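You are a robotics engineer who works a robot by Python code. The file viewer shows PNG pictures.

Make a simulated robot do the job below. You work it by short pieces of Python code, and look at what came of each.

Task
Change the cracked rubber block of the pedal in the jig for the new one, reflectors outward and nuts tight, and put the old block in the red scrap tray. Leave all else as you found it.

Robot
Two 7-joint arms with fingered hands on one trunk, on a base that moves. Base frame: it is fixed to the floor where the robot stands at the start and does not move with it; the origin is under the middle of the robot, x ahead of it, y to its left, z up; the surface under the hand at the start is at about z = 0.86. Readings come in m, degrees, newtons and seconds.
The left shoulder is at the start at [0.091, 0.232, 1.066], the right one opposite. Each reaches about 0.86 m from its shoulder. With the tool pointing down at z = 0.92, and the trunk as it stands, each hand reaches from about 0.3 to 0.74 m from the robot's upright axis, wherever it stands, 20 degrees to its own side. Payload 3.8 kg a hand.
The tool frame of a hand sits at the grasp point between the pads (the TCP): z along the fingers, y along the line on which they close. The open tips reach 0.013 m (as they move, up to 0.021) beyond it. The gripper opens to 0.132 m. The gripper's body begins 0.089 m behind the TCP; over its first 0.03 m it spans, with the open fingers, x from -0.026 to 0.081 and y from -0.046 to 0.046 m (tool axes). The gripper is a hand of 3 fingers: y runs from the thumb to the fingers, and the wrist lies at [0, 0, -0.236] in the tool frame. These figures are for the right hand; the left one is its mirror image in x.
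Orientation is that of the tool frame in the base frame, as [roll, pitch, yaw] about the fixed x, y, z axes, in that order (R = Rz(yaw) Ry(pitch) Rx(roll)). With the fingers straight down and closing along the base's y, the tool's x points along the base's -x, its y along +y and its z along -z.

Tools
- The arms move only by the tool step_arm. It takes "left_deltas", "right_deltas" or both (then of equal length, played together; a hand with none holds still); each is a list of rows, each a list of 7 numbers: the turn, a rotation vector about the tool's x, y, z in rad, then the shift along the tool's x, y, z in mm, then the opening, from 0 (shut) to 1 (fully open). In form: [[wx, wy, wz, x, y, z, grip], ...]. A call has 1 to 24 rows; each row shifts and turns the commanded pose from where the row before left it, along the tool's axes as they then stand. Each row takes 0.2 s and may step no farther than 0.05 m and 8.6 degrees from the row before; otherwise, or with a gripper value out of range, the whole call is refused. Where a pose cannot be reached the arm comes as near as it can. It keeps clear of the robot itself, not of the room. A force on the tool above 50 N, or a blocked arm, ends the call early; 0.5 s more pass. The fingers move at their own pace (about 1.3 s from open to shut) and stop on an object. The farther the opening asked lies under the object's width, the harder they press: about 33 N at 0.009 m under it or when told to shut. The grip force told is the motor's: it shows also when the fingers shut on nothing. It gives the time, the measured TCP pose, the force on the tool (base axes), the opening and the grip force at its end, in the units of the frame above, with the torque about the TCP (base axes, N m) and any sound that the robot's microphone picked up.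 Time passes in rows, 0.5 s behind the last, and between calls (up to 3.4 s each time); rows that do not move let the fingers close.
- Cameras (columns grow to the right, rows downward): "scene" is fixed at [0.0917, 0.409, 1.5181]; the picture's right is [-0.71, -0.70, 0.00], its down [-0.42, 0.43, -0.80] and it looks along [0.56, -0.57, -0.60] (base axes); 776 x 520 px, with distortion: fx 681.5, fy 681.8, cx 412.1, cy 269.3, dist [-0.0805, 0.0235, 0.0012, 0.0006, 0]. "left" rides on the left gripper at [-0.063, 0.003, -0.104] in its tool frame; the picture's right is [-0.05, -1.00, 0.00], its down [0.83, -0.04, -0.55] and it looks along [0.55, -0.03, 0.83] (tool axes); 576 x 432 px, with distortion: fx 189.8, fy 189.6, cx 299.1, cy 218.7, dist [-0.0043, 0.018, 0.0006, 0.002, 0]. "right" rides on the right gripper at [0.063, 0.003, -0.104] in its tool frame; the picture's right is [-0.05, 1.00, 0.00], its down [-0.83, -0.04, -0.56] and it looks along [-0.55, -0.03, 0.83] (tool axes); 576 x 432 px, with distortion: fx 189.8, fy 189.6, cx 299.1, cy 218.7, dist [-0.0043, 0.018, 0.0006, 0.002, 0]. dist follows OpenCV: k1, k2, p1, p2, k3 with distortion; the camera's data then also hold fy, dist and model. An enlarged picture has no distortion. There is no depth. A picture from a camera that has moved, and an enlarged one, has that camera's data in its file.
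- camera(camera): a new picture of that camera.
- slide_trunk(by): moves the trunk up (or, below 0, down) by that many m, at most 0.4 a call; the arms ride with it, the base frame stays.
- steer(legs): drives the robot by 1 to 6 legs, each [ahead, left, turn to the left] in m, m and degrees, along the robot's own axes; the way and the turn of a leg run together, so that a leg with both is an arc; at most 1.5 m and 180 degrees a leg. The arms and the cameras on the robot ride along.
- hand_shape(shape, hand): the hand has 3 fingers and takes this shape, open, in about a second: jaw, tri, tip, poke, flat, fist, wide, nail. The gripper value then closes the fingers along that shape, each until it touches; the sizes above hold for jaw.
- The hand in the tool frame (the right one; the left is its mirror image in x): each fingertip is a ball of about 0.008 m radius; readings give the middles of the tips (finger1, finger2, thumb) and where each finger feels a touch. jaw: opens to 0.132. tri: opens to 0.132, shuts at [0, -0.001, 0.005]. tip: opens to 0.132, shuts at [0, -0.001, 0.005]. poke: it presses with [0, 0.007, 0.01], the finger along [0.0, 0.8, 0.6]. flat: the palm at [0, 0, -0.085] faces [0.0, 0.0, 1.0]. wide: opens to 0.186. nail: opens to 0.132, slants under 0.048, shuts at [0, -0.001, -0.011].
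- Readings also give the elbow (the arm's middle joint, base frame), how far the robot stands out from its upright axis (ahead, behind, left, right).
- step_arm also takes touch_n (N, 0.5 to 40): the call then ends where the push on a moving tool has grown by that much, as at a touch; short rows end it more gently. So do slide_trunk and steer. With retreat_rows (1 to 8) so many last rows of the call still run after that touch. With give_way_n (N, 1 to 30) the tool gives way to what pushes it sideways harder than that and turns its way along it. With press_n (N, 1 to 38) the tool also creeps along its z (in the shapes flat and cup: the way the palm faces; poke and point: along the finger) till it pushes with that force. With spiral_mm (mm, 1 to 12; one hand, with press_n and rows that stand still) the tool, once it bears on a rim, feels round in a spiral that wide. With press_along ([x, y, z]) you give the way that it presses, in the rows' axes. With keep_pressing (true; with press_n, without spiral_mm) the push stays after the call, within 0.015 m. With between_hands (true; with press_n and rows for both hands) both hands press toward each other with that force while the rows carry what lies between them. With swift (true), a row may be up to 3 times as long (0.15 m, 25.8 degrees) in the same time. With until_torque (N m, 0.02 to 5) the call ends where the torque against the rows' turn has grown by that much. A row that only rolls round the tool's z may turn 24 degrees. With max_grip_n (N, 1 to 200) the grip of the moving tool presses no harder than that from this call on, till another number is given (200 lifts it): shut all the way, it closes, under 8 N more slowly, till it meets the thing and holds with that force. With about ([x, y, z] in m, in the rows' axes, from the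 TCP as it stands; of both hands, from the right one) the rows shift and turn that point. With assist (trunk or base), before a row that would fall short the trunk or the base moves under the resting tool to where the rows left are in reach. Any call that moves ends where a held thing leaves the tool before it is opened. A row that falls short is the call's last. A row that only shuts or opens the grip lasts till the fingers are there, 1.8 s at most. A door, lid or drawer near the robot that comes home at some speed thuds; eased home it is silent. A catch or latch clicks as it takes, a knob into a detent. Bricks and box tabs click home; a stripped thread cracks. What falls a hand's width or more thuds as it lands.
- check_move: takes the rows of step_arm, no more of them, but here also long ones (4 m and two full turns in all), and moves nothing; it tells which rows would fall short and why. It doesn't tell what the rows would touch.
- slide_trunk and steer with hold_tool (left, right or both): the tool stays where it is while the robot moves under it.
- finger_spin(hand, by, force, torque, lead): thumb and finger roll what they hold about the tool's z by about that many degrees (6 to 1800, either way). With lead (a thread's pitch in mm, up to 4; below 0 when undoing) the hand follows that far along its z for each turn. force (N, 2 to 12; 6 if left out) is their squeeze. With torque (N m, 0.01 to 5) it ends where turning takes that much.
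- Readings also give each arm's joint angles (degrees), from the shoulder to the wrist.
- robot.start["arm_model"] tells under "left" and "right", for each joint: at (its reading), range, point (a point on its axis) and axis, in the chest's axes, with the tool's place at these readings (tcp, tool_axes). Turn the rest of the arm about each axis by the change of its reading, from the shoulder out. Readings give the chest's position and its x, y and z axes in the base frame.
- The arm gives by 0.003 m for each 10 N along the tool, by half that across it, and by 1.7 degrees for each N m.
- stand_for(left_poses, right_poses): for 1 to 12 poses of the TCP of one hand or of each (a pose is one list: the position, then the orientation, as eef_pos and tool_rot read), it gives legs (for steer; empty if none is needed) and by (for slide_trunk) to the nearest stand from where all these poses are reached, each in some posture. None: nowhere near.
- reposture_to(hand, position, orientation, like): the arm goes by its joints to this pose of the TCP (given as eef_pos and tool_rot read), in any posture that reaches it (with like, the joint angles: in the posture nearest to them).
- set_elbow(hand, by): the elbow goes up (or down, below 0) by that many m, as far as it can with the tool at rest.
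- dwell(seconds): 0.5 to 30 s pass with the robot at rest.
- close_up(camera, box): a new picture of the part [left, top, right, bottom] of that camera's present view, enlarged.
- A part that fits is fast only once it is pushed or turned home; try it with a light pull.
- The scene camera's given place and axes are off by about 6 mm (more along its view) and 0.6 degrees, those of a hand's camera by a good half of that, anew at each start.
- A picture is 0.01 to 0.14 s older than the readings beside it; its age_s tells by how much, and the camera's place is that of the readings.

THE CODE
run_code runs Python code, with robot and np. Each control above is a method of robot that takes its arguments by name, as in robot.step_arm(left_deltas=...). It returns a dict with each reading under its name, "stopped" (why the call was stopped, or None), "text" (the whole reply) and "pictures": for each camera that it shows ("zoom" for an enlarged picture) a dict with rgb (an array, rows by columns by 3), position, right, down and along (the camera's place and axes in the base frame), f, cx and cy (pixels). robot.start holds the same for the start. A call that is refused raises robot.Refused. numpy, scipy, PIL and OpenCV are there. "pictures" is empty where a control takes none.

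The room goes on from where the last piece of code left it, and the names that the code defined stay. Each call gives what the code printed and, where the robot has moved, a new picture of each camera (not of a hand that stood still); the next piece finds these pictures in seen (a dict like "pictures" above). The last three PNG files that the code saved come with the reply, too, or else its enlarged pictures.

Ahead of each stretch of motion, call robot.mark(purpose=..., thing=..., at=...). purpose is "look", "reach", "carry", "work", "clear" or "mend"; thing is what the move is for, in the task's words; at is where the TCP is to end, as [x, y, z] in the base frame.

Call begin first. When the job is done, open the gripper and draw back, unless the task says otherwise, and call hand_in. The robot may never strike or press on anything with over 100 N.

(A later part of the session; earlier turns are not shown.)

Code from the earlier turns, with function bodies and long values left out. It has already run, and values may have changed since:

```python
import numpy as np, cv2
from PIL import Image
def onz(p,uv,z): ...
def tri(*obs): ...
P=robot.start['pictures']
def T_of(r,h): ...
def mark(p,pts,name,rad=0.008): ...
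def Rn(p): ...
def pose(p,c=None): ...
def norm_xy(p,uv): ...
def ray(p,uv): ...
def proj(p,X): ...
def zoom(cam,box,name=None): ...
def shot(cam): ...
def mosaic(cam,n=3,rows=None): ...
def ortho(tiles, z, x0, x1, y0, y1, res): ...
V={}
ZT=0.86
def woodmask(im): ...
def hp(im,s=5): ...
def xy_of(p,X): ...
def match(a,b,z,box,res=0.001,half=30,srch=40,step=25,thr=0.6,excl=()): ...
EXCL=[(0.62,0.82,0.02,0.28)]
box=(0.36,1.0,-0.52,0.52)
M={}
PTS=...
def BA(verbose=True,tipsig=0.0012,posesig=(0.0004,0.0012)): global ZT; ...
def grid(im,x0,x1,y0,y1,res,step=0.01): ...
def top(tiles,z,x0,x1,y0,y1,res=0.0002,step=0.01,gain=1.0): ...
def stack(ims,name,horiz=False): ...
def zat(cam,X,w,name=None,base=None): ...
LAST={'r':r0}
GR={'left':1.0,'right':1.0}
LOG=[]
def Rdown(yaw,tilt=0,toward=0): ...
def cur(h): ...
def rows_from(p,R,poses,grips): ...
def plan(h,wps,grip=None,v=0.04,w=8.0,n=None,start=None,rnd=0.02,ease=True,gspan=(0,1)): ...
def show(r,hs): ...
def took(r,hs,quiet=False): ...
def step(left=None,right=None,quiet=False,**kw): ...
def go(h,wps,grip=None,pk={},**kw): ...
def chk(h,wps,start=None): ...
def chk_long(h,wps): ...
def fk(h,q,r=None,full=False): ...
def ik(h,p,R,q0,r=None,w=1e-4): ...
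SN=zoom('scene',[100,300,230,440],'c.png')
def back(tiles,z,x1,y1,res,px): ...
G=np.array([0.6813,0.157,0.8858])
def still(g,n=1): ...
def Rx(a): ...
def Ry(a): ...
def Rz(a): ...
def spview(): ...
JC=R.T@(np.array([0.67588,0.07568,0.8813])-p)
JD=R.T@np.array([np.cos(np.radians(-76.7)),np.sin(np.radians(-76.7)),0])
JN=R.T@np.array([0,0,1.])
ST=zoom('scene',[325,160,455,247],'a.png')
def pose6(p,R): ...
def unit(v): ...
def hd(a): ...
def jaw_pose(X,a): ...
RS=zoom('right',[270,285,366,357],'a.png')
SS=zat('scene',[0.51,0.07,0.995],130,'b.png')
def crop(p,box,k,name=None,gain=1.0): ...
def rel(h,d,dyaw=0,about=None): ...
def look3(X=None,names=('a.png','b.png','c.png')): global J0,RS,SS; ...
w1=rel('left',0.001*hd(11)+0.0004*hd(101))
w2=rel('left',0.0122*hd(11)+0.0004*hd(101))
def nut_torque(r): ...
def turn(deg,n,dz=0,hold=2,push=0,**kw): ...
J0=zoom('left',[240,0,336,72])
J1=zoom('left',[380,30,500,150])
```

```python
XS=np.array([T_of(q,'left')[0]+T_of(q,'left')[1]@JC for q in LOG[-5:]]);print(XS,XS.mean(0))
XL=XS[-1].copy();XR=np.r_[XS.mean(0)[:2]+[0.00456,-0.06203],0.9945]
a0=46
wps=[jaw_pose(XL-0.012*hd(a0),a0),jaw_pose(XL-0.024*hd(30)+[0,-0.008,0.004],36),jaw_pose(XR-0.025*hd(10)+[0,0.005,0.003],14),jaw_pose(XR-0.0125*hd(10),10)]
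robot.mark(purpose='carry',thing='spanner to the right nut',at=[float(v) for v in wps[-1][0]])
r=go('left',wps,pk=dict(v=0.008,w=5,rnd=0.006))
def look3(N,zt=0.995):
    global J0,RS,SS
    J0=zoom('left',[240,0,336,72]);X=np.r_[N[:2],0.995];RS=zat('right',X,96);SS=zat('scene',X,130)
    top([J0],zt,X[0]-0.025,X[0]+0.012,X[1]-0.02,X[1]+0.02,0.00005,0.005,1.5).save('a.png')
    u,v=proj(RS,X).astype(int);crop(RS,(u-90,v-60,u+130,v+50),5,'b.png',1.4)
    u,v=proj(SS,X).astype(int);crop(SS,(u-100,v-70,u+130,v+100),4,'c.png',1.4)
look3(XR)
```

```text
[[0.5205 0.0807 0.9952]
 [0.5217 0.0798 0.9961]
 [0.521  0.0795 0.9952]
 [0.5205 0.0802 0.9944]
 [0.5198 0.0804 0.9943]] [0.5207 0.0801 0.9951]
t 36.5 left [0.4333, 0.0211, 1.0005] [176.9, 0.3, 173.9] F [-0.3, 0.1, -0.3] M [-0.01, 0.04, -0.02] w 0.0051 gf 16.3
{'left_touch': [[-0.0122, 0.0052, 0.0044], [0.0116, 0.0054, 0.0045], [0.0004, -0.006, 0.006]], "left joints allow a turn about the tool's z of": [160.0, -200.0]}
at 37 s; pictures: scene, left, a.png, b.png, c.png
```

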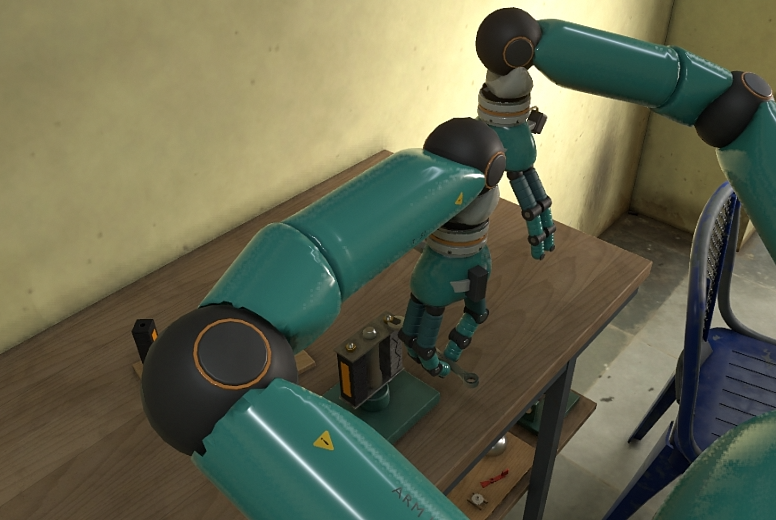

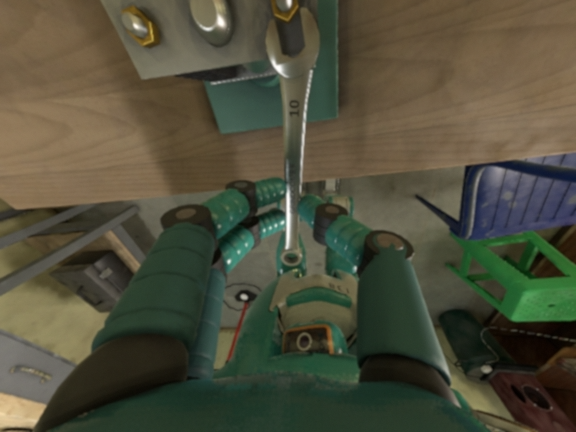

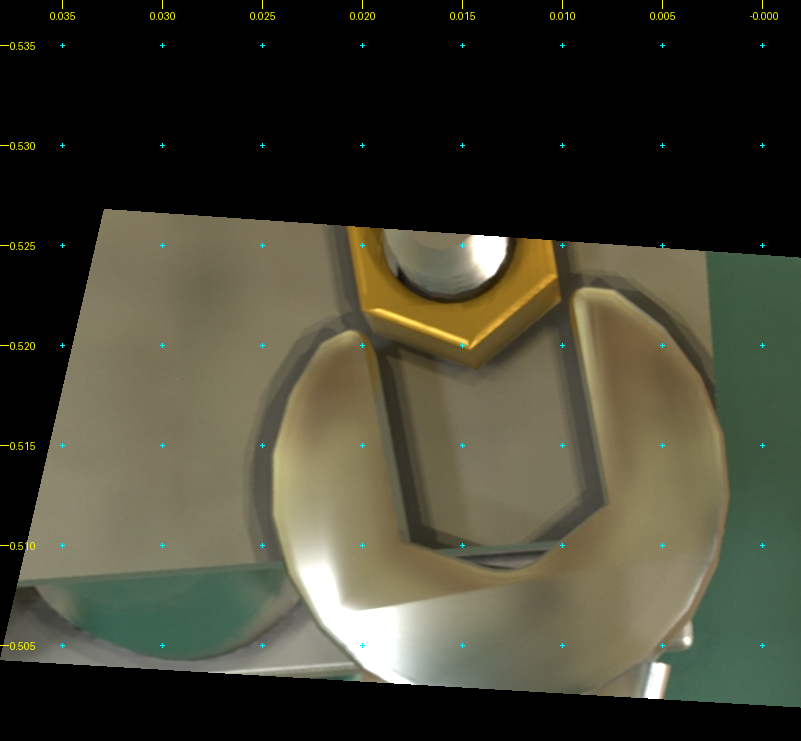

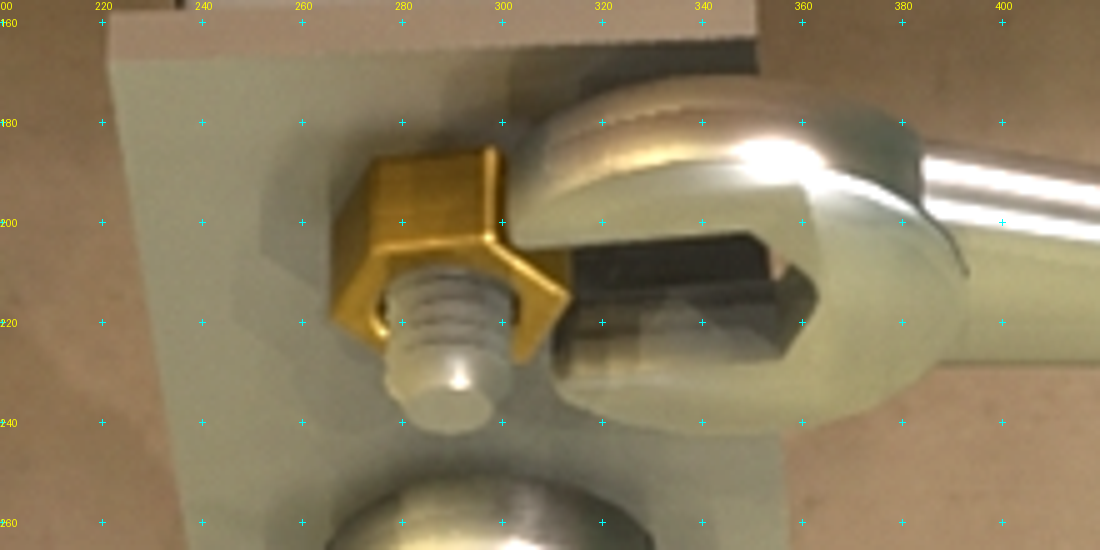

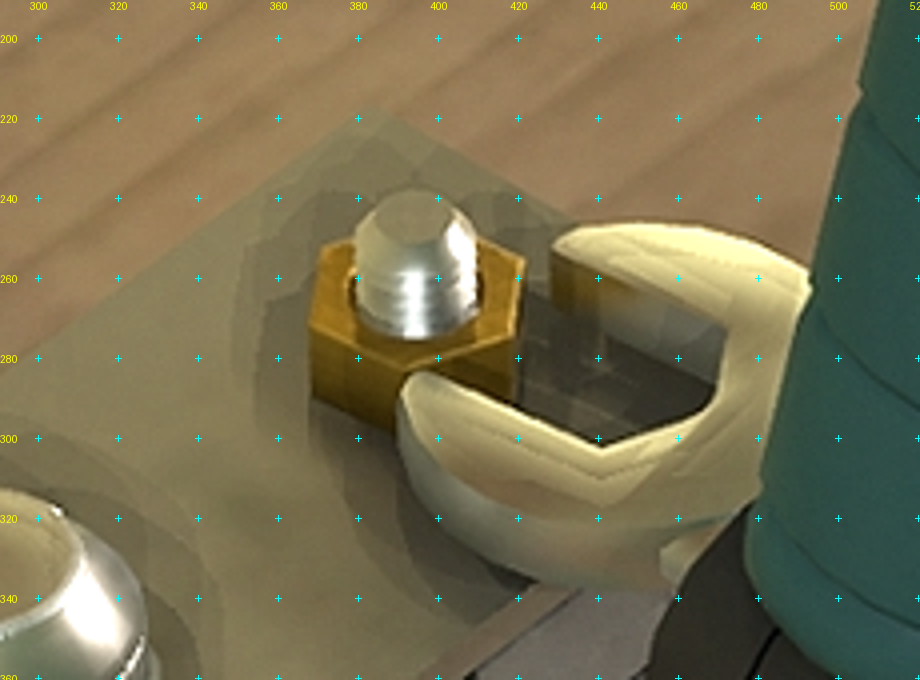

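```python
robot.mark(purpose='work',thing='loosen the right nut',at=[0.456,-0.024,1.0])
r=go('left',[rel('left',0.0113*hd(10)+0.0002*hd(100)+[0,0,-0.0002])],pk=dict(n=5),touch_n=4)
J0=zoom('left',[240,0,336,72]);ims=[top([J0],0.995,0.51,0.54,0.002,0.032,0.00007,0.005,1.5)]
if not r['stopped']:
    r=turn(8,5,hold=0,until_torque=0.25)
    J0=zoom('left',[240,0,336,72]);ims.append(top([J0],0.995,0.51,0.54,0.002,0.032,0.00007,0.005,1.5))
stack(ims,'a.png',True)
```

```text
t 37.9 left [0.4444, 0.0228, 0.9999] [176.9, 0.3, 174.0] F [-0.8, 0.1, -0.1] M [0.01, 0.0, -0.01] w 0.0051 gf 15.9
{'left_touch': [[-0.0123, 0.0049, 0.0056], [0.011, 0.0054, 0.0048], [-0.0003, -0.0064, 0.0056]], "left joints allow a turn about the tool's z of": [160.0, -200.0]}
yaw [176.7, 0.1, -178.3] [0.4457, 0.0112, 0.9996] Tnut -0.02 F [1.3, 0.6, 0.4] M [0.01, 0.01, 0.02] gf 16.0 
   tips [[-0.0125, 0.0118, 0.0049], [0.0118, 0.0106, 0.0054], [0.0002, -0.0123, 0.0036]] [[-0.0124, 0.0048, 0.0047], [0.0112, 0.0047, 0.0047], [0.0002, -0.0064, 0.0048]] {}
at 39 s; pictures: scene, left, a.png
```

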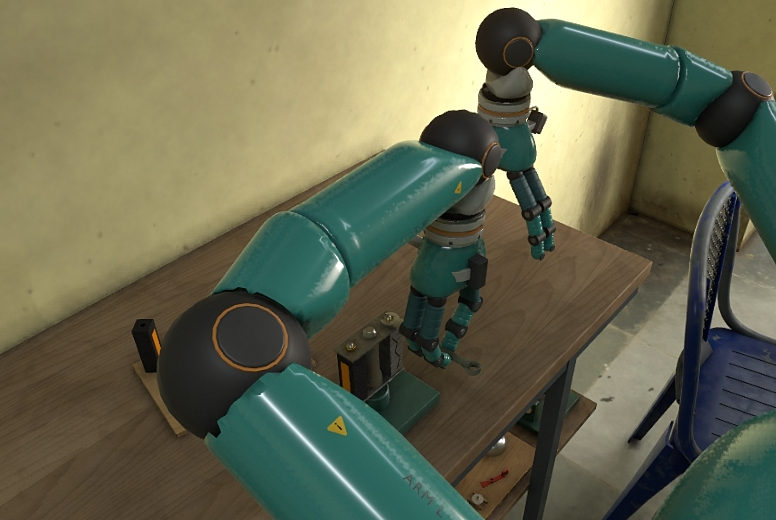

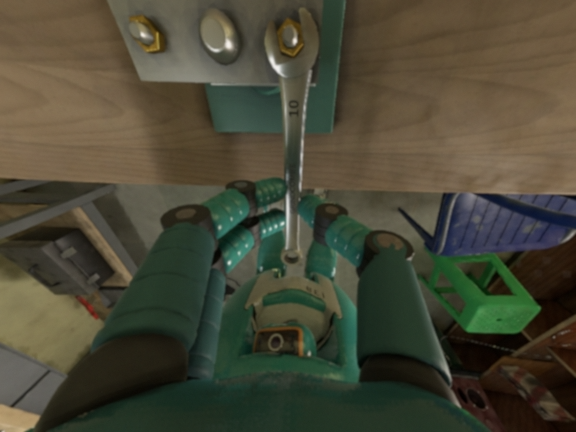

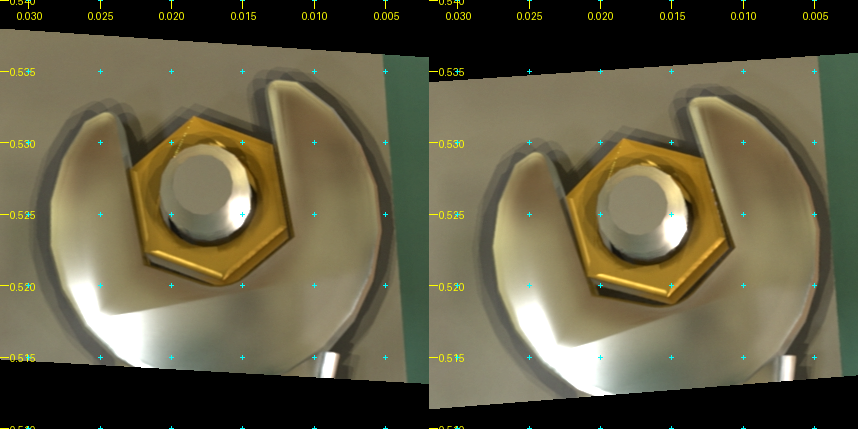

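```python
r=turn(8,4,hold=2,until_torque=0.06)
print(r['text'][-700:])
```

```text
yaw [177.1, 0.3, -170.1] [0.4459, 0.0009, 1.0007] Tnut -0.03 F [-1.27, -0.06, -0.41] M [-0.03, 0.02, -0.01] gf 15.6 
   tips [[-0.0125, 0.0118, 0.0049], [0.0118, 0.0106, 0.0054], [0.0002, -0.0123, 0.0036]] [[-0.0121, 0.0042, 0.005], [0.0112, 0.0053, 0.005], [-0.0003, -0.0059, 0.0045]] {}
-86.1]
right_ft_force: [-0.8, 0.1, -0.2]
right_mean force: [0.23, 0.1, 0.36]
right_moment: [-0.02, -0.01, 0.03]
right_gripper_width: 0.1321
right_finger_force: 0.0
right_shape: jaw
right_fingertips: [[0.0112, 0.0734, 0.0043], [-0.0119, 0.0737, 0.0051], [0.0004, -0.0751, 0.0041]]
right_joint angles: [135.5, 65.1, -75.1, 88.1, 111.5, -105.7, -127.4]
right_elbow: [0.3453, -0.3924, 1.1874]
left joints allow a turn about the tool's z of: [180.0, -180.0]
trunk travel left (down, up): [-0.349, 0.133]
robot x, y, heading: [-0.0004, 0.0029, 0.1]
stands out: [0.611, 0.28, 0.336, 0.458]
chest position: [0.0472, 0.0011, 1.0484]
chest axes: [[0.8737, 0.0, -0.4864], [0.0, 1.0, 0.0], [0.4864, 0.0, 0.8737]]
at 41 s; pictures: scene, left
```

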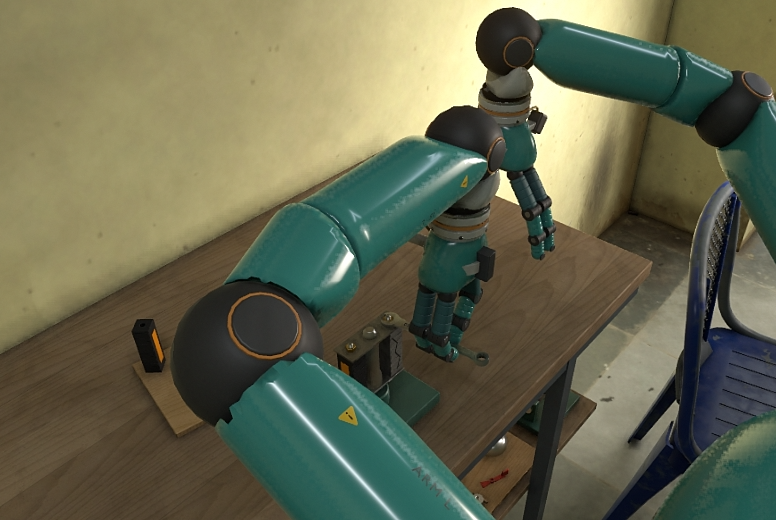

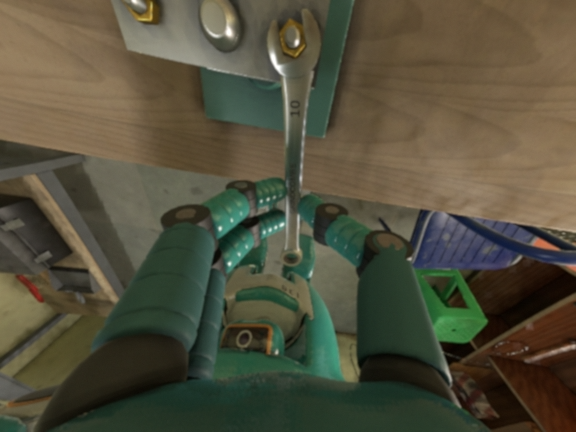

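```python
r=turn(20,4,hold=0)
J0=zoom('left',[240,0,336,72]);top([J0],0.995,0.51,0.54,0.002,0.032,0.00005,0.005,1.5).save('a.png')
```

```text
yaw [177.1, 0.1, -149.9] [0.4571, -0.0246, 1.0006] Tnut -0.01 F [-0.3, -0.5, -1.4] M [-0.04, 0.03, -0.03] gf 15.8 
   tips [[-0.0125, 0.0118, 0.0049], [0.0118, 0.0106, 0.0054], [0.0002, -0.0123, 0.0036]] [[-0.0121, 0.0057, 0.0048], [0.0112, 0.0046, 0.005], [0.0, -0.006, 0.0048]] {}
at 42 s; pictures: scene, left, a.png
```

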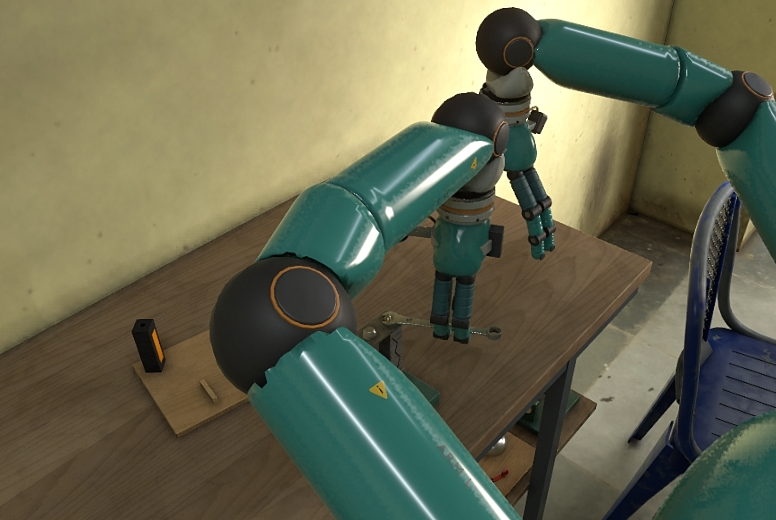

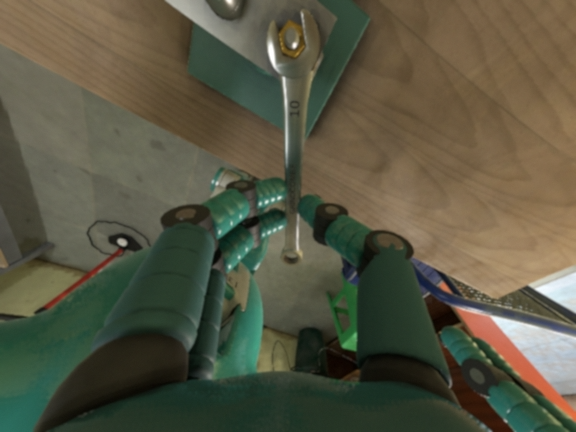

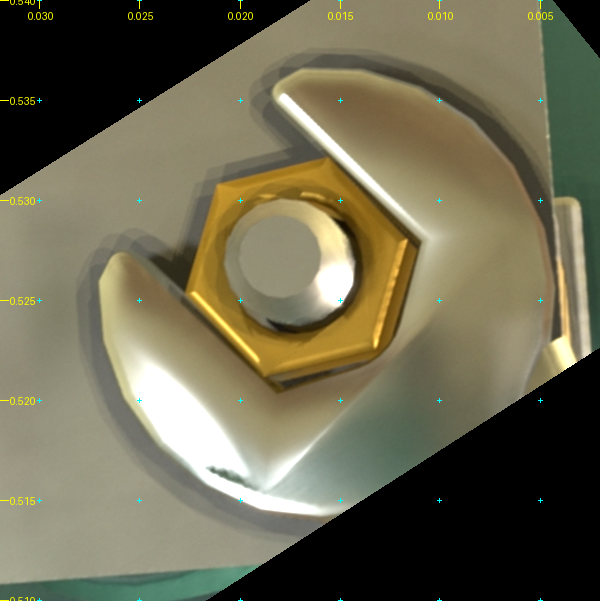

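```python
for uv in [(325,447),(676,270),(75,308)]: print('tray foot',onz(ST,uv,0.861))
for uv in [(322,368),(675,188),(72,222),(420,58)]: print('tray rim',onz(ST,uv,0.891))
def shifted(dx,dy=0):
    q=dict(LAST['r']);q['chest position']=list(np.array(q['chest position'])+[dx,dy,0]);return q
qr=LAST['r']['right_joint angles'];ql=LAST['r']['left_joint angles']
for dx in (0.10,0.13,0.16):
    s=shifted(dx);print('dx',dx)
    for n,p,R in [('nutL',[0.5207,0.08,1.0],Rdown(284)),('nutLup',[0.5207,0.08,1.05],Rdown(284)),('nutR',[0.5253,0.0174,1.03],Rdown(284)),('nut table',[0.55,-0.1,0.87],Rdown(284)),
      ('rests',[0.68,0.148,0.886],Rdown(264)),('old',[0.5253,0.0174,0.975],Rdown(274,35,94)),('old up',[0.5253,0.0174,1.075],Rdown(274,35,94)),
      ('tray',[0.86,-0.29,0.90],Rdown(180,50,0)),('new',[0.785,0.209,0.93],Rdown(227,35,47)),('new up',[0.785,0.209,0.98],Rdown(227,35,47))]:
        print('  R',n,ik('right',np.array(p),R,qr,s))
    for n,(p,R) in [('spL',jaw_pose(XL,10)),('spL-',jaw_pose(XL,-25)),('spR',jaw_pose(XR,10)),('spR+',jaw_pose(XR,45)),('park',([0.53,0.27,1.03],Rdown(274))),('rest',(G,Rdown(84)))]:
        print('  L',n,ik('left',np.array(p),R,ql,s))
```

```text
tray foot [ 0.8019 -0.2197  0.861 ]
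tray foot [ 0.7959 -0.3604  0.861 ]
tray foot [ 0.9094 -0.2164  0.861 ]
tray rim [ 0.7988 -0.2168  0.891 ]
tray rim [ 0.7956 -0.3586  0.891 ]
tray rim [ 0.909  -0.2175  0.891 ]
tray rim [ 0.9072 -0.3593  0.891 ]
dx 0.1
  R nutL (array([ 141.,   33.,  -74.,   89.,  113.,  -96., -105.]), 0.0, array([ 0.488, -0.214,  1.194]))
  R nutLup (array([ 143.,   32.,  -68.,   83.,  114., -104., -106.]), 0.0, array([ 0.483, -0.205,  1.204]))
  R nutR (array([ 142.,   44.,  -73.,   95.,  117.,  -99., -108.]), 0.0, array([ 0.479, -0.272,  1.209]))
  R nut table (array([ 122.,   62.,  -79.,  115.,  101.,  -86., -114.]), 0.0, array([ 0.471, -0.388,  1.12 ]))
  R rests (array([ 133.,    1.,  -83.,   21.,  103.,  -93., -125.]), 0.0, array([ 0.463, -0.056,  1.099]))
  R old (array([ 120.,   65.,  -66.,  117.,  114.,  -63., -105.]), 0.0, array([ 0.46 , -0.404,  1.125]))
  R old up (array([ 131.,   64.,  -63.,  107.,  125.,  -73., -105.]), 0.0, array([ 0.454, -0.389,  1.172]))
  R tray (array([ 97.,  70., -60.,  87.,  52., -55., -40.]), 0.0, array([ 0.43 , -0.455,  1.041]))
  R new (array([131.,  11., -81.,  36.,  96., -58., -83.]), 0.0, array([ 0.49 , -0.109,  1.103]))
  R new up (array([136.,   9., -80.,  29., 101., -63., -87.]), 0.0, array([ 0.479, -0.094,  1.128]))
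  L spL (array([146.,  63., -78., 125., -56.,  92.,  -2.]), 0.0, array([0.435, 0.372, 1.227]))
  L spL- (array([140.,  71., -72., 128., -59.,  96., -42.]), 0.0, array([0.419, 0.418, 1.202]))
  L spR (array([147.,  51., -78., 117., -57.,  91.,   1.]), 0.0, array([0.457, 0.309, 1.233]))
  L spR+ (array([152.,  43., -85., 107., -54.,  87.,  32.]), 0.0, array([0.455, 0.263, 1.251]))
  L park (array([151.,  90., -94., 112., -60., 100.,  57.]), 0.0, array([0.336, 0.488, 1.202]))
  L rest (array([ 126.,   59.,  -87.,   85.,  -76.,   87., -134.]), 0.0, array([0.476, 0.374, 1.133]))
dx 0.13
  R nutL (array([141.,  33., -72.,  95., 114., -96., -99.]), 0.0, array([ 0.518, -0.216,  1.194]))
  R nutLup (array([ 147.,   34.,  -73.,   89.,  120.,  -98., -103.]), 0.0, array([ 0.501, -0.213,  1.228]))
  R nutR (array([ 143.,   45.,  -73.,  101.,  119.,  -97., -103.]), 0.0, array([ 0.504, -0.277,  1.216]))
  R nut table (array([ 122.,   63.,  -79.,  122.,  101.,  -86., -109.]), 0.0, array([ 0.497, -0.394,  1.124]))
  R rests (array([ 133.,   10.,  -83.,   44.,  104.,  -91., -112.]), 0.0, array([ 0.516, -0.102,  1.111]))
  R old (array([121.,  66., -66., 123., 113., -61., -99.]), 0.0, array([ 0.485, -0.41 ,  1.13 ]))
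  R old up (array([ 132.,   66.,  -62.,  113.,  125.,  -71., -101.]), 0.0, array([ 0.476, -0.397,  1.178]))
  R tray (array([ 94.,  74., -58.,  96.,  51., -58., -36.]), 0.0, array([ 0.443, -0.473,  1.043]))
  R new (array([130.,  17., -79.,  52.,  89., -59., -71.]), 0.0, array([ 0.531, -0.141,  1.107]))
  R new up (array([135.,  17., -79.,  48.,  94., -62., -75.]), 0.0, array([ 0.523, -0.133,  1.135]))
  L spL (array([147.,  63., -76., 130., -53.,  90.,   3.]), 0.0, array([0.461, 0.371, 1.234]))
  L spL- (array([141.,  72., -70., 132., -56.,  95., -37.]), 0.0, array([0.446, 0.419, 1.206]))
  L spR (array([148.,  51., -77., 121., -55.,  89.,   6.]), 0.0, array([0.484, 0.307, 1.24 ]))
  L spR+ (array([154.,  43., -84., 112., -52.,  85.,  36.]), 0.0, array([0.479, 0.262, 1.26 ]))
  L park (array([152.,  94., -92., 118., -58., 100.,  61.]), 0.0, array([0.35 , 0.499, 1.197]))
  L rest (array([ 126.,   63.,  -87.,   94.,  -76.,   86., -129.]), 0.0, array([0.496, 0.391, 1.136]))
dx 0.16
  R nutL (array([144.,  34., -74., 100., 117., -92., -95.]), 0.0, array([ 0.54 , -0.217,  1.211]))
  R nutLup (array([149.,  34., -72.,  94., 122., -97., -98.]), 0.0, array([ 0.526, -0.215,  1.236]))
  R nutR (array([145.,  45., -72., 106., 122., -95., -98.]), 0.0, array([ 0.529, -0.279,  1.224]))
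  R nut table (array([ 122.,   64.,  -78.,  128.,  102.,  -85., -103.]), 0.0, array([ 0.524, -0.397,  1.126]))
  R rests (array([ 133.,   14.,  -82.,   56.,  104.,  -89., -104.]), 0.0, array([ 0.553, -0.123,  1.118]))
  R old (array([122.,  67., -65., 129., 112., -59., -94.]), 0.0, array([ 0.51 , -0.414,  1.136]))
  R old up (array([134.,  67., -62., 119., 126., -69., -96.]), 0.0, array([ 0.499, -0.403,  1.185]))
  R tray (array([ 92.,  79., -58., 104.,  50., -59., -31.]), 0.0, array([ 0.455, -0.488,  1.049]))
  R new (array([128.,  20., -77.,  63.,  83., -61., -63.]), 0.0, array([ 0.566, -0.161,  1.106]))
  R new up (array([134.,  21., -77.,  60.,  89., -63., -66.]), 0.0, array([ 0.558, -0.155,  1.138]))
  L spL (array([149.,  62., -74., 134., -50.,  88.,   8.]), 0.0, array([0.487, 0.368, 1.241]))
  L spL- (array([141.,  72., -67., 137., -53.,  94., -32.]), 0.0, array([0.473, 0.419, 1.21 ]))
  L spR (array([150.,  50., -75., 125., -53.,  87.,  11.]), 0.0, array([0.51 , 0.302, 1.248]))
  L spR+ (array([156.,  43., -83., 116., -50.,  83.,  41.]), 0.0, array([0.502, 0.259, 1.269]))
  L park (array([153.,  97., -91., 124., -56., 101.,  64.]), 0.0, array([0.365, 0.508, 1.192]))
  L rest (array([ 126.,   66.,  -86.,  101.,  -76.,   85., -124.]), 0.0, array([0.516, 0.406, 1.14 ]))
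at 42 s; pictures: none, as the robot has not moved
```

```python
o1=top(V['r0'],0.0,-0.3,0.9,-0.9,0.6,0.0015,0.1,1.3);o2=top(V['s0'],0.0,-0.3,0.9,-0.9,0.6,0.0015,0.1,1.3)
o3=top(V['l0'],0.0,-0.5,0.7,-0.9,0.6,0.0015,0.1,1.3)
o1.save('a.png');o3.save('b.png')
for a,b in [((733,184),(150,85)),((733,184),(100,100)),((733,184),(60,115))]: print(tri((P['scene'],a),(P['right'],b)))
rv=shot('right');Image.fromarray(cv2.resize(rv['rgb'],None,fx=2,fy=2)).save('c.png')
```

```text
(array([ 0.3096, -0.1866,  1.1747]), [0.051, 0.051])
(array([ 0.3176, -0.2309,  1.1477]), [0.0482, 0.0482])
(array([ 0.3299, -0.291 ,  1.1136]), [0.0451, 0.0451])
at 42 s; pictures: a.png, b.png, c.png
```

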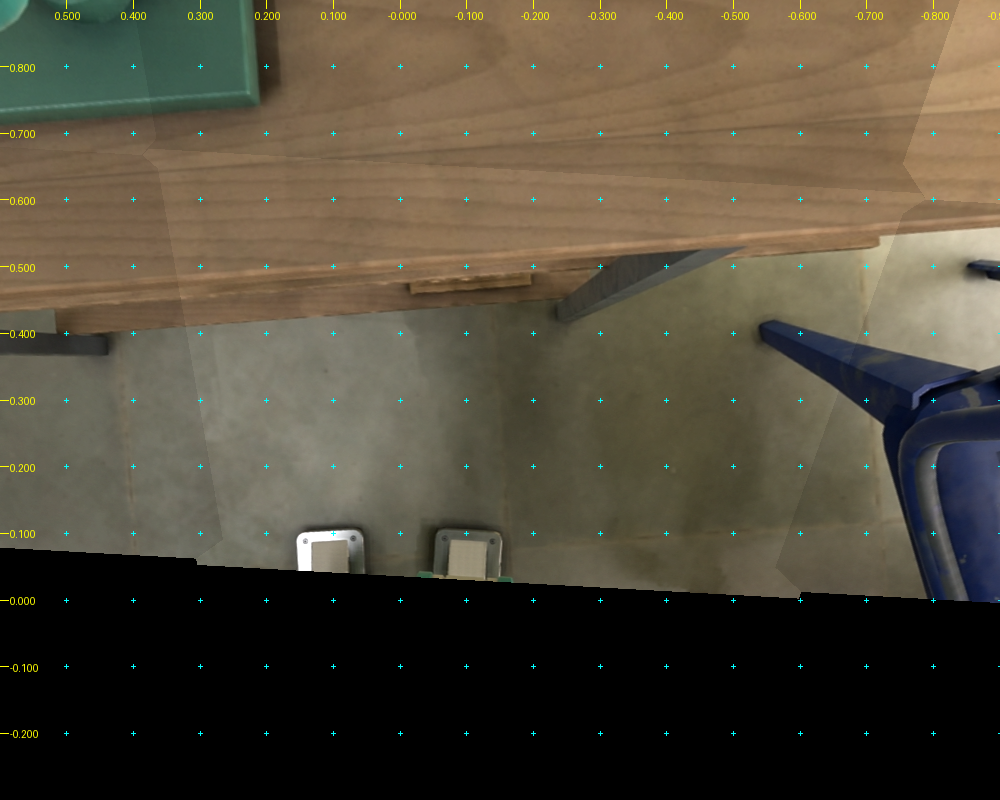

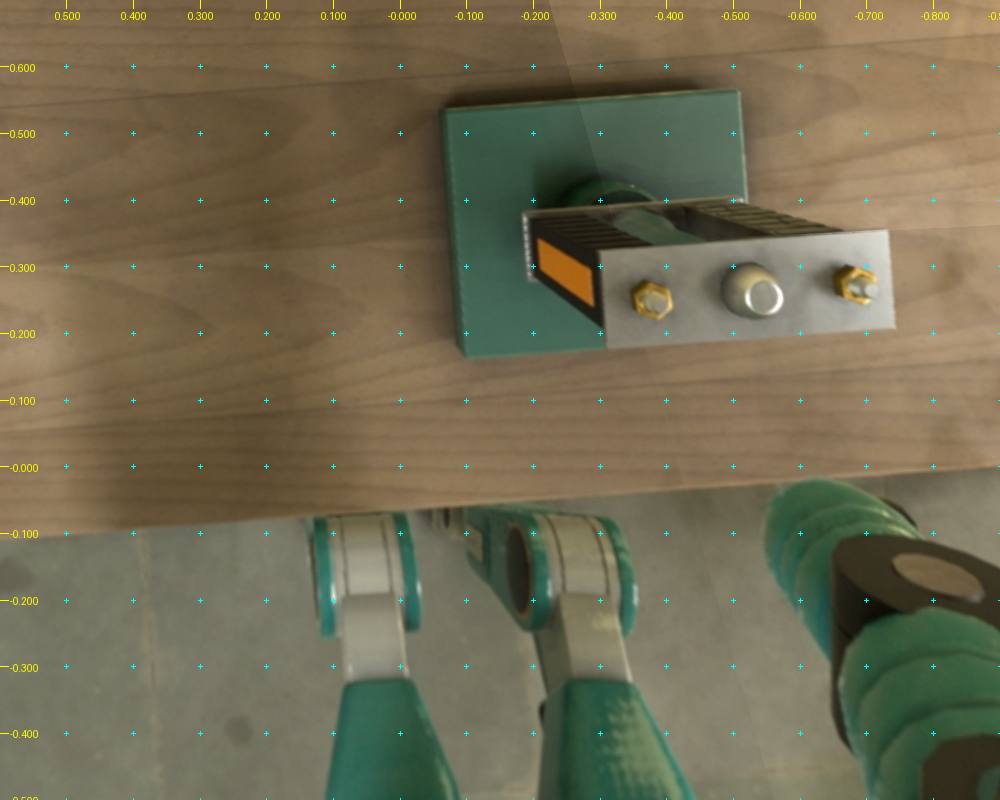

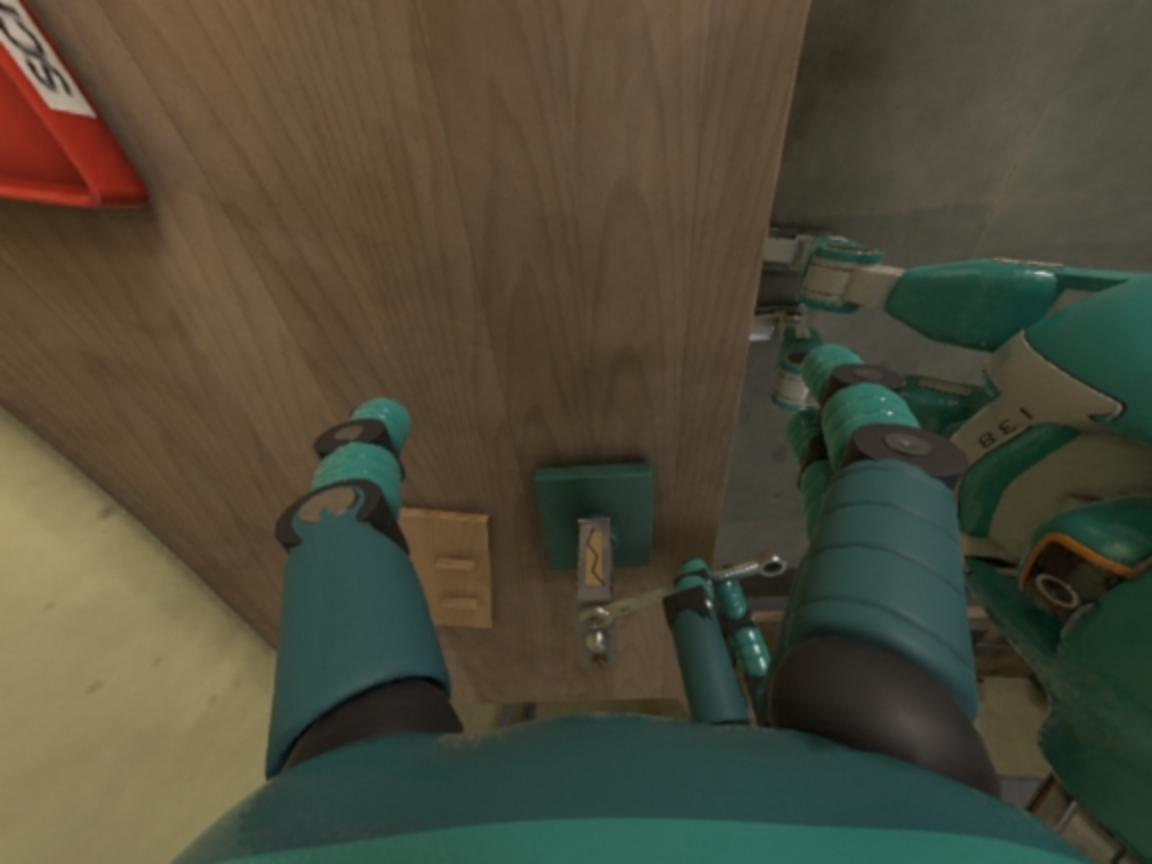

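```python
p,R=cur('left');XRs=p+R@JC
wps=[jaw_pose(XRs-0.013*hd(46),46),jaw_pose(XRs-0.045*hd(30)+[0,0.01,0.012],52),([0.40,0.12,1.015],Rdown(245)),([0.395,0.22,1.0],Rdown(274))]
rl=plan('left',wps,v=0.025,w=7,rnd=0.012);print(len(rl));
# slow first part: split the withdrawal into two short rows
first=plan('left',wps[:1],n=2,ease=False);rest=plan('left',wps[1:],start=wps[0],v=0.028,w=7,rnd=0.03)
rl=first+rest
print(robot.check_move(left_deltas=rl)['text'])
robot.mark(purpose='clear',thing='spanner off the right nut',at=[0.395,0.22,1.0])
r=step(left=rl)
```

```text
14
every row is in reach
left fingertips at the last pose, as now bent (base frame): [[0.383, 0.231, 0.996], [0.385, 0.207, 0.995], [0.407, 0.22, 0.997]]
t 45.3 left [0.3939, 0.2204, 1.0006] [180.0, 0.3, -86.2] F [0.2, -0.4, -0.9] M [0.02, 0.01, 0.02] w 0.0051 gf 16.1
{'left_touch': [[-0.0118, 0.005, 0.0058], [0.0104, 0.005, 0.0054], [-0.0003, -0.0057, 0.0051]], "left joints allow a turn about the tool's z of": [250.0, -100.0]}
at 45 s; pictures: scene, left
```

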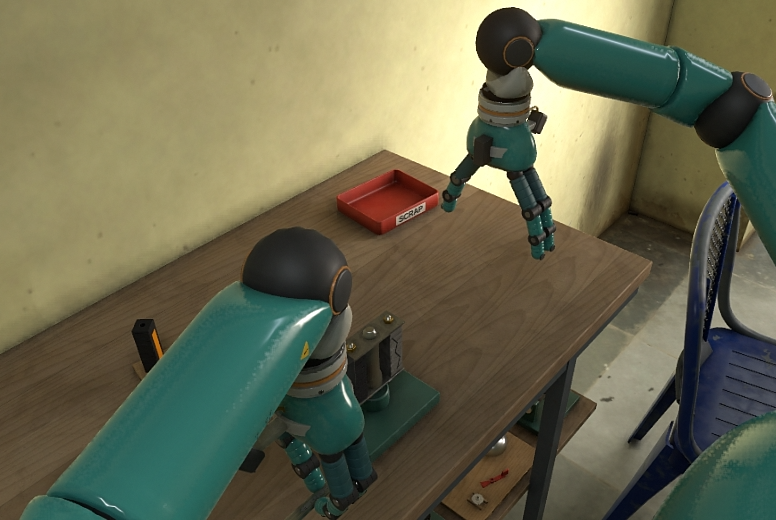

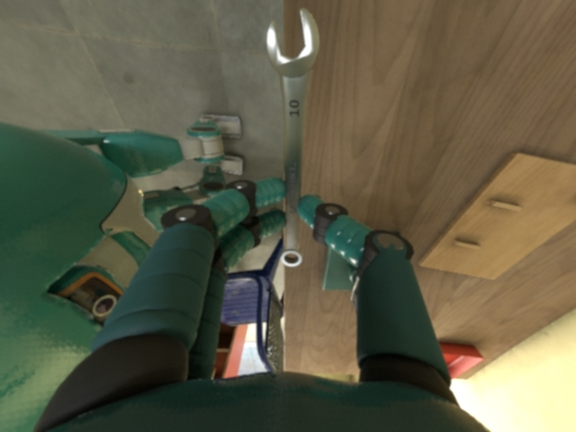

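```python
robot.mark(purpose='reach',thing='stand closer for nuts, tray and new block',at=[0.655,-0.171,1.04])
r=took(robot.steer(legs=[[0.13,0,0]]),['left','right']);print(r['robot x, y, heading'],r['chest position'],r['stands out'])
r=took(robot.hand_shape(shape='tip',hand='right'),['right']);print(r['right_fingertips']);print(r['text'][-600:])
```

```text
t 47.0 left [0.5249, 0.2186, 1.0] [179.9, 0.4, -86.3] F [0.7, 0.0, -0.5] M [-0.03, 0.01, -0.01] w 0.0051 gf 16.1
t 47.0 right [0.6568, -0.1703, 1.0392] [179.7, -0.2, -86.0] F [-0.3, 0.2, 0.1] M [0.01, 0.05, -0.01] w 0.1321 gf 0.0
{'left_touch': [[-0.0126, 0.0046, 0.0049], [0.0106, 0.0049, 0.005], [-0.0002, -0.0055, 0.0043]]}
[0.13, -0.0015, -0.1] [0.1783, 0.0006, 1.047] [0.612, 0.28, 0.546, 0.458]
t 47.9 right [0.6566, -0.1704, 1.0396] [179.8, -0.2, -86.0] F [-0.3, -0.7, 0.2] M [0.0, 0.02, -0.01] w 0.1321 gf 0.1
{'left_touch': [[-0.0121, 0.0052, 0.0046], [0.0109, 0.005, 0.0058], [-0.0006, -0.0061, 0.0051]]}
[[0.0112, 0.0734, 0.0043], [-0.0119, 0.0737, 0.0051], [0.0004, -0.0751, 0.0041]]
right_ft_force: [-0.3, -0.7, 0.2]
right_moment: [0.0, 0.02, -0.01]
right_gripper_width: 0.1321
right_finger_force: 0.1
right_shape: tip
right_fingertips: [[0.0112, 0.0734, 0.0043], [-0.0119, 0.0737, 0.0051], [0.0004, -0.0751, 0.0041]]
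right_joint angles: [135.8, 65.1, -75.0, 88.0, 111.5, -105.9, -127.4]
right_elbow: [0.4796, -0.392, 1.1847]
trunk travel left (down, up): [-0.348, 0.134]
robot x, y, heading: [0.1304, -0.0015, -0.1]
stands out: [0.611, 0.28, 0.546, 0.458]
chest position: [0.1781, 0.0006, 1.047]
chest axes: [[0.8725, 0.0012, -0.4885], [-0.0014, 1.0, 0.0], [0.4885, 0.0007, 0.8725]]
at 48 s; pictures: scene, right, left
```

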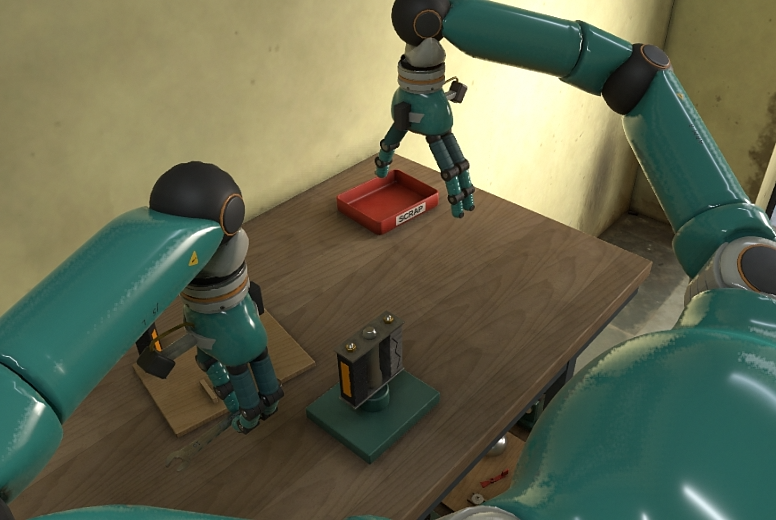

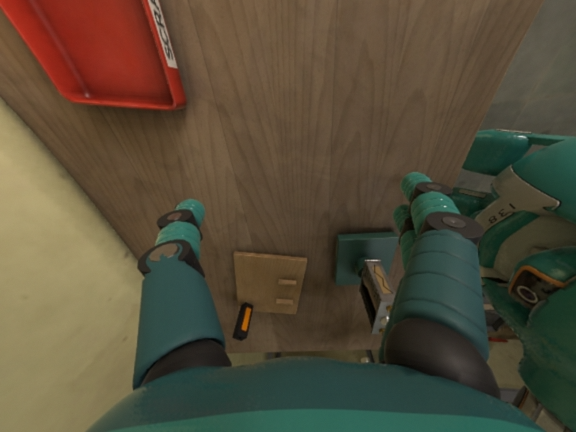

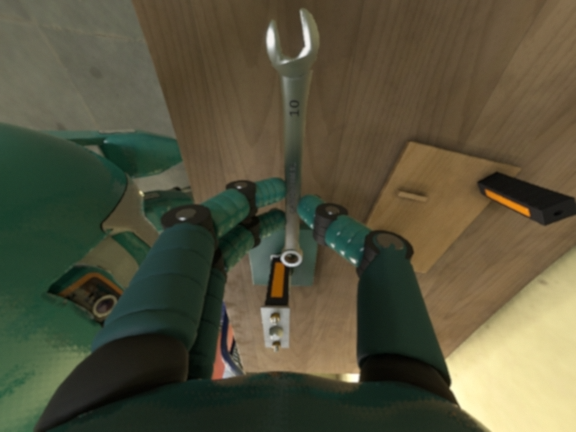

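```python
r6=r
V['r6']=mosaic('right',3,[0,1]);V['l6']=mosaic('left',3,[0,1])
for a,b in (('s0','r6'),('r0','r6'),('r5','r6'),('l0','l6'),('l1','l6'),('s1','l6')):
    M[a,b]=match(a,b,ZT,box,excl=EXCL,srch=6,thr=0.6,half=22,step=25);d=np.array([m[6]-m[5] for m in M[a,b]]);print(a,b,len(d),np.median(d,0) if len(d) else '',d.std(0) if len(d) else '')
BA(posesig=(0.0006,0.002))
LN=zoom('left',[470,155,576,235],'a.png');RN_=zoom('right',[200,280,296,352],'b.png');LP6=zoom('left',[230,290,326,362],'c.png')
```

```text
s0 r6 125 [ 0.0006 -0.0007  0.    ] [0.0004 0.0014 0.    ]
r0 r6 172 [ 0.0007 -0.0003  0.    ] [0.0004 0.0013 0.    ]
r5 r6 137 [ 0.0014 -0.0006  0.    ] [0.0004 0.0005 0.    ]
l0 l6 26 [ 0.001  -0.0003  0.    ] [0.0002 0.0002 0.    ]
l1 l6 27 [ 0.0007 -0.0004  0.    ] [0.0009 0.0006 0.    ]
s1 l6 10 [ 0.0007 -0.      0.    ] [0.0002 0.0001 0.    ]
scene [-0.83 -0.31 -0.22] [ -1.5   2.5 -12.1] sd [0.02 0.08 0.06] [1.1 1.4 1.5]
left [0.1  0.1  0.25] [5.3 0.3 0.7] sd [0.07 0.07 0.09] [0.3 1.  1.4]
right [-0.06 -0.06  0.21] [ 0.   0.6 -2.4] sd [0.07 0.09 0.1 ] [0.6 1.  1.5]
z 0.8603071651214225 0.00171279455190073 tip [0.     0.0012]
match [0.06, 0.06, 0.03, 0.06, 0.03, 0.07, 0.07, 0.05, 0.09, 0.05, 0.08, 0.04, 0.07, 0.06, 0.04, 0.09, 0.07, 0.08, 0.08, 0.07, 0.06, 0.04, 0.03, 0.03, 0.04]
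pts {'studL': 0.47, 'studR': 0.07, 'dome': 0.3, 'plNL': 0.21, 'plFL': 0.22, 'plNR': 0.16, 'plFR': 0.08, 'boardNR': 0.35, 'ten': 0.24, 'G': 0.31, 'rest1': 0.57, 'rest2': 0.2, 'tipA': 0.23}
tips [1.9, 1.2, 0.8, 0.9, 0.7, 0.8, 0.5, 0.3, 0.4, 0.8, 1.2, 0.5, 0.8]
pose dev [('scene', 0.0, 0.0), ('left', 0.07, 0.58), ('right', 0.09, 1.03), ('left', 0.07, 0.74), ('left', 0.02, 0.84), ('right', 0.07, 1.63), ('left', 0.03, 0.44), ('right', 0.12, 0.55), ('left', 0.05, 0.71)]
at 48 s; pictures: a.png, b.png, c.png
```

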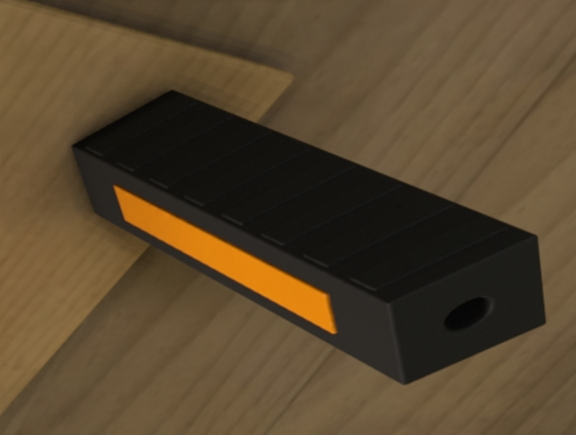

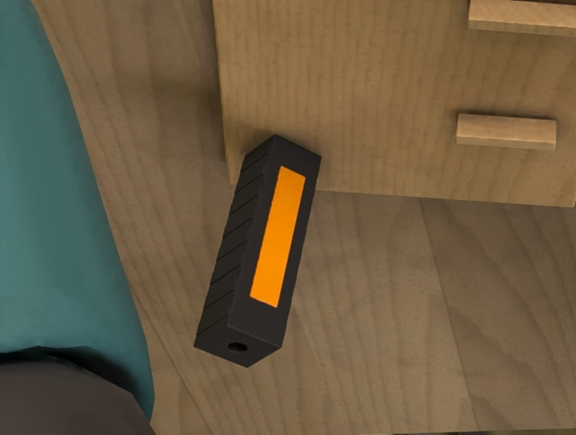

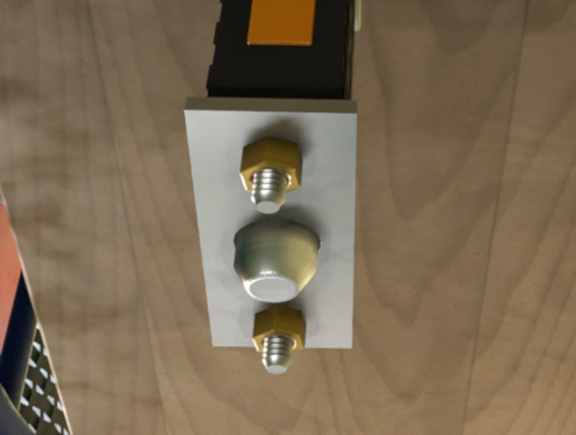

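```python
NBP={}
for n,a,b,c in [('c1',(266,121),(537,236),(248,367)),('c2',(330,115),(391,303),(281,346)),('c3',(347,70),(405,383),(228,325)),('c4',(286,70),(545,323),(194,345)),('hole',(307,92),(469,313),(238,347)),('b2',(378,265),(72,147),(321,157))]:
    NBP[n],e=tri((SN,a),(LN,b),(RN_,c));print(n,NBP[n],e)
for a,b in (('c1','c2'),('c2','c3'),('c4','c3'),('c1','c4')):
    d=NBP[b]-NBP[a];print(a,b,np.linalg.norm(d),np.degrees(np.arctan2(d[1],d[0])))
PTS['studL']+= [(LP6,(267,207))];PTS['studR']+=[(LP6,(277,369))]
for n in ('studL','studR'): print(n,*tri(*PTS[n]))
robot.mark(purpose='reach',thing='right nut',at=[0.5252,0.0175,1.004])
r=go('right',[([0.54,-0.01,1.045],Rdown(283)),([0.5252,0.0175,1.022],Rdown(284))],grip=0.17,pk=dict(v=0.03,rnd=0.03))
print(r['right_fingertips'])
def lookR(X,zt=0.995,w=0.025):
    global RT,LS,SS
    X=np.array(X);RT=zat('right',X,130);LS=zat('left',X+[0,0,0.004],96);SS=zat('scene',X,130)
    Image.fromarray(RT['rgb']).save('a.png');Image.fromarray(LS['rgb']).save('b.png');Image.fromarray(SS['rgb']).save('c.png')
lookR([0.5252,0.0175,1.0])
```

```text
c1 [0.779  0.227  0.9425] [0.0011, 0.0008, 0.0003]
c2 [0.7648 0.211  0.9427] [0.0007, 0.0007, 0.0001]
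c3 [0.7814 0.1953 0.9429] [0.0003, 0.0004, 0.0001]
c4 [0.7964 0.2105 0.9429] [0.0003, 0.0004, 0.0003]
hole [0.7804 0.2109 0.9432] [0.0004, 0.0004, 0.0001]
b2 [0.7647 0.2108 0.8691] [0.0004, 0.0003, 0.0001]
c1 c2 0.021427004299887923 -131.49300839493958
c2 c3 0.02280745136506823 -43.24197959531458
c4 c3 0.021316256095310956 -134.65206826989495
c1 c4 0.023988110030470845 -43.495084179951384
studL [0.5208 0.0801 0.9991] [0.0008, 0.0009, 0.0008]
studR [0.5253 0.0177 0.9988] [0.0006, 0.0004, 0.0009]
t 50.3 right [0.5238, 0.017, 1.0201] [-179.7, -0.2, -76.1] F [0.5, 0.3, -0.4] M [-0.03, 0.02, -0.02] w 0.0247 gf 3.5
{'left_touch': [[-0.0123, 0.0045, 0.0045], [0.0108, 0.0057, 0.0051], [-0.0001, -0.0056, 0.0048]], "right joints allow a turn about the tool's z of": [290.0, -70.0]}
[[0.0119, 0.02, 0.0048], [-0.0118, 0.0194, 0.0055], [-0.0006, -0.0223, 0.0035]]
at 50 s; pictures: scene, right, a.png, b.png, c.png
```

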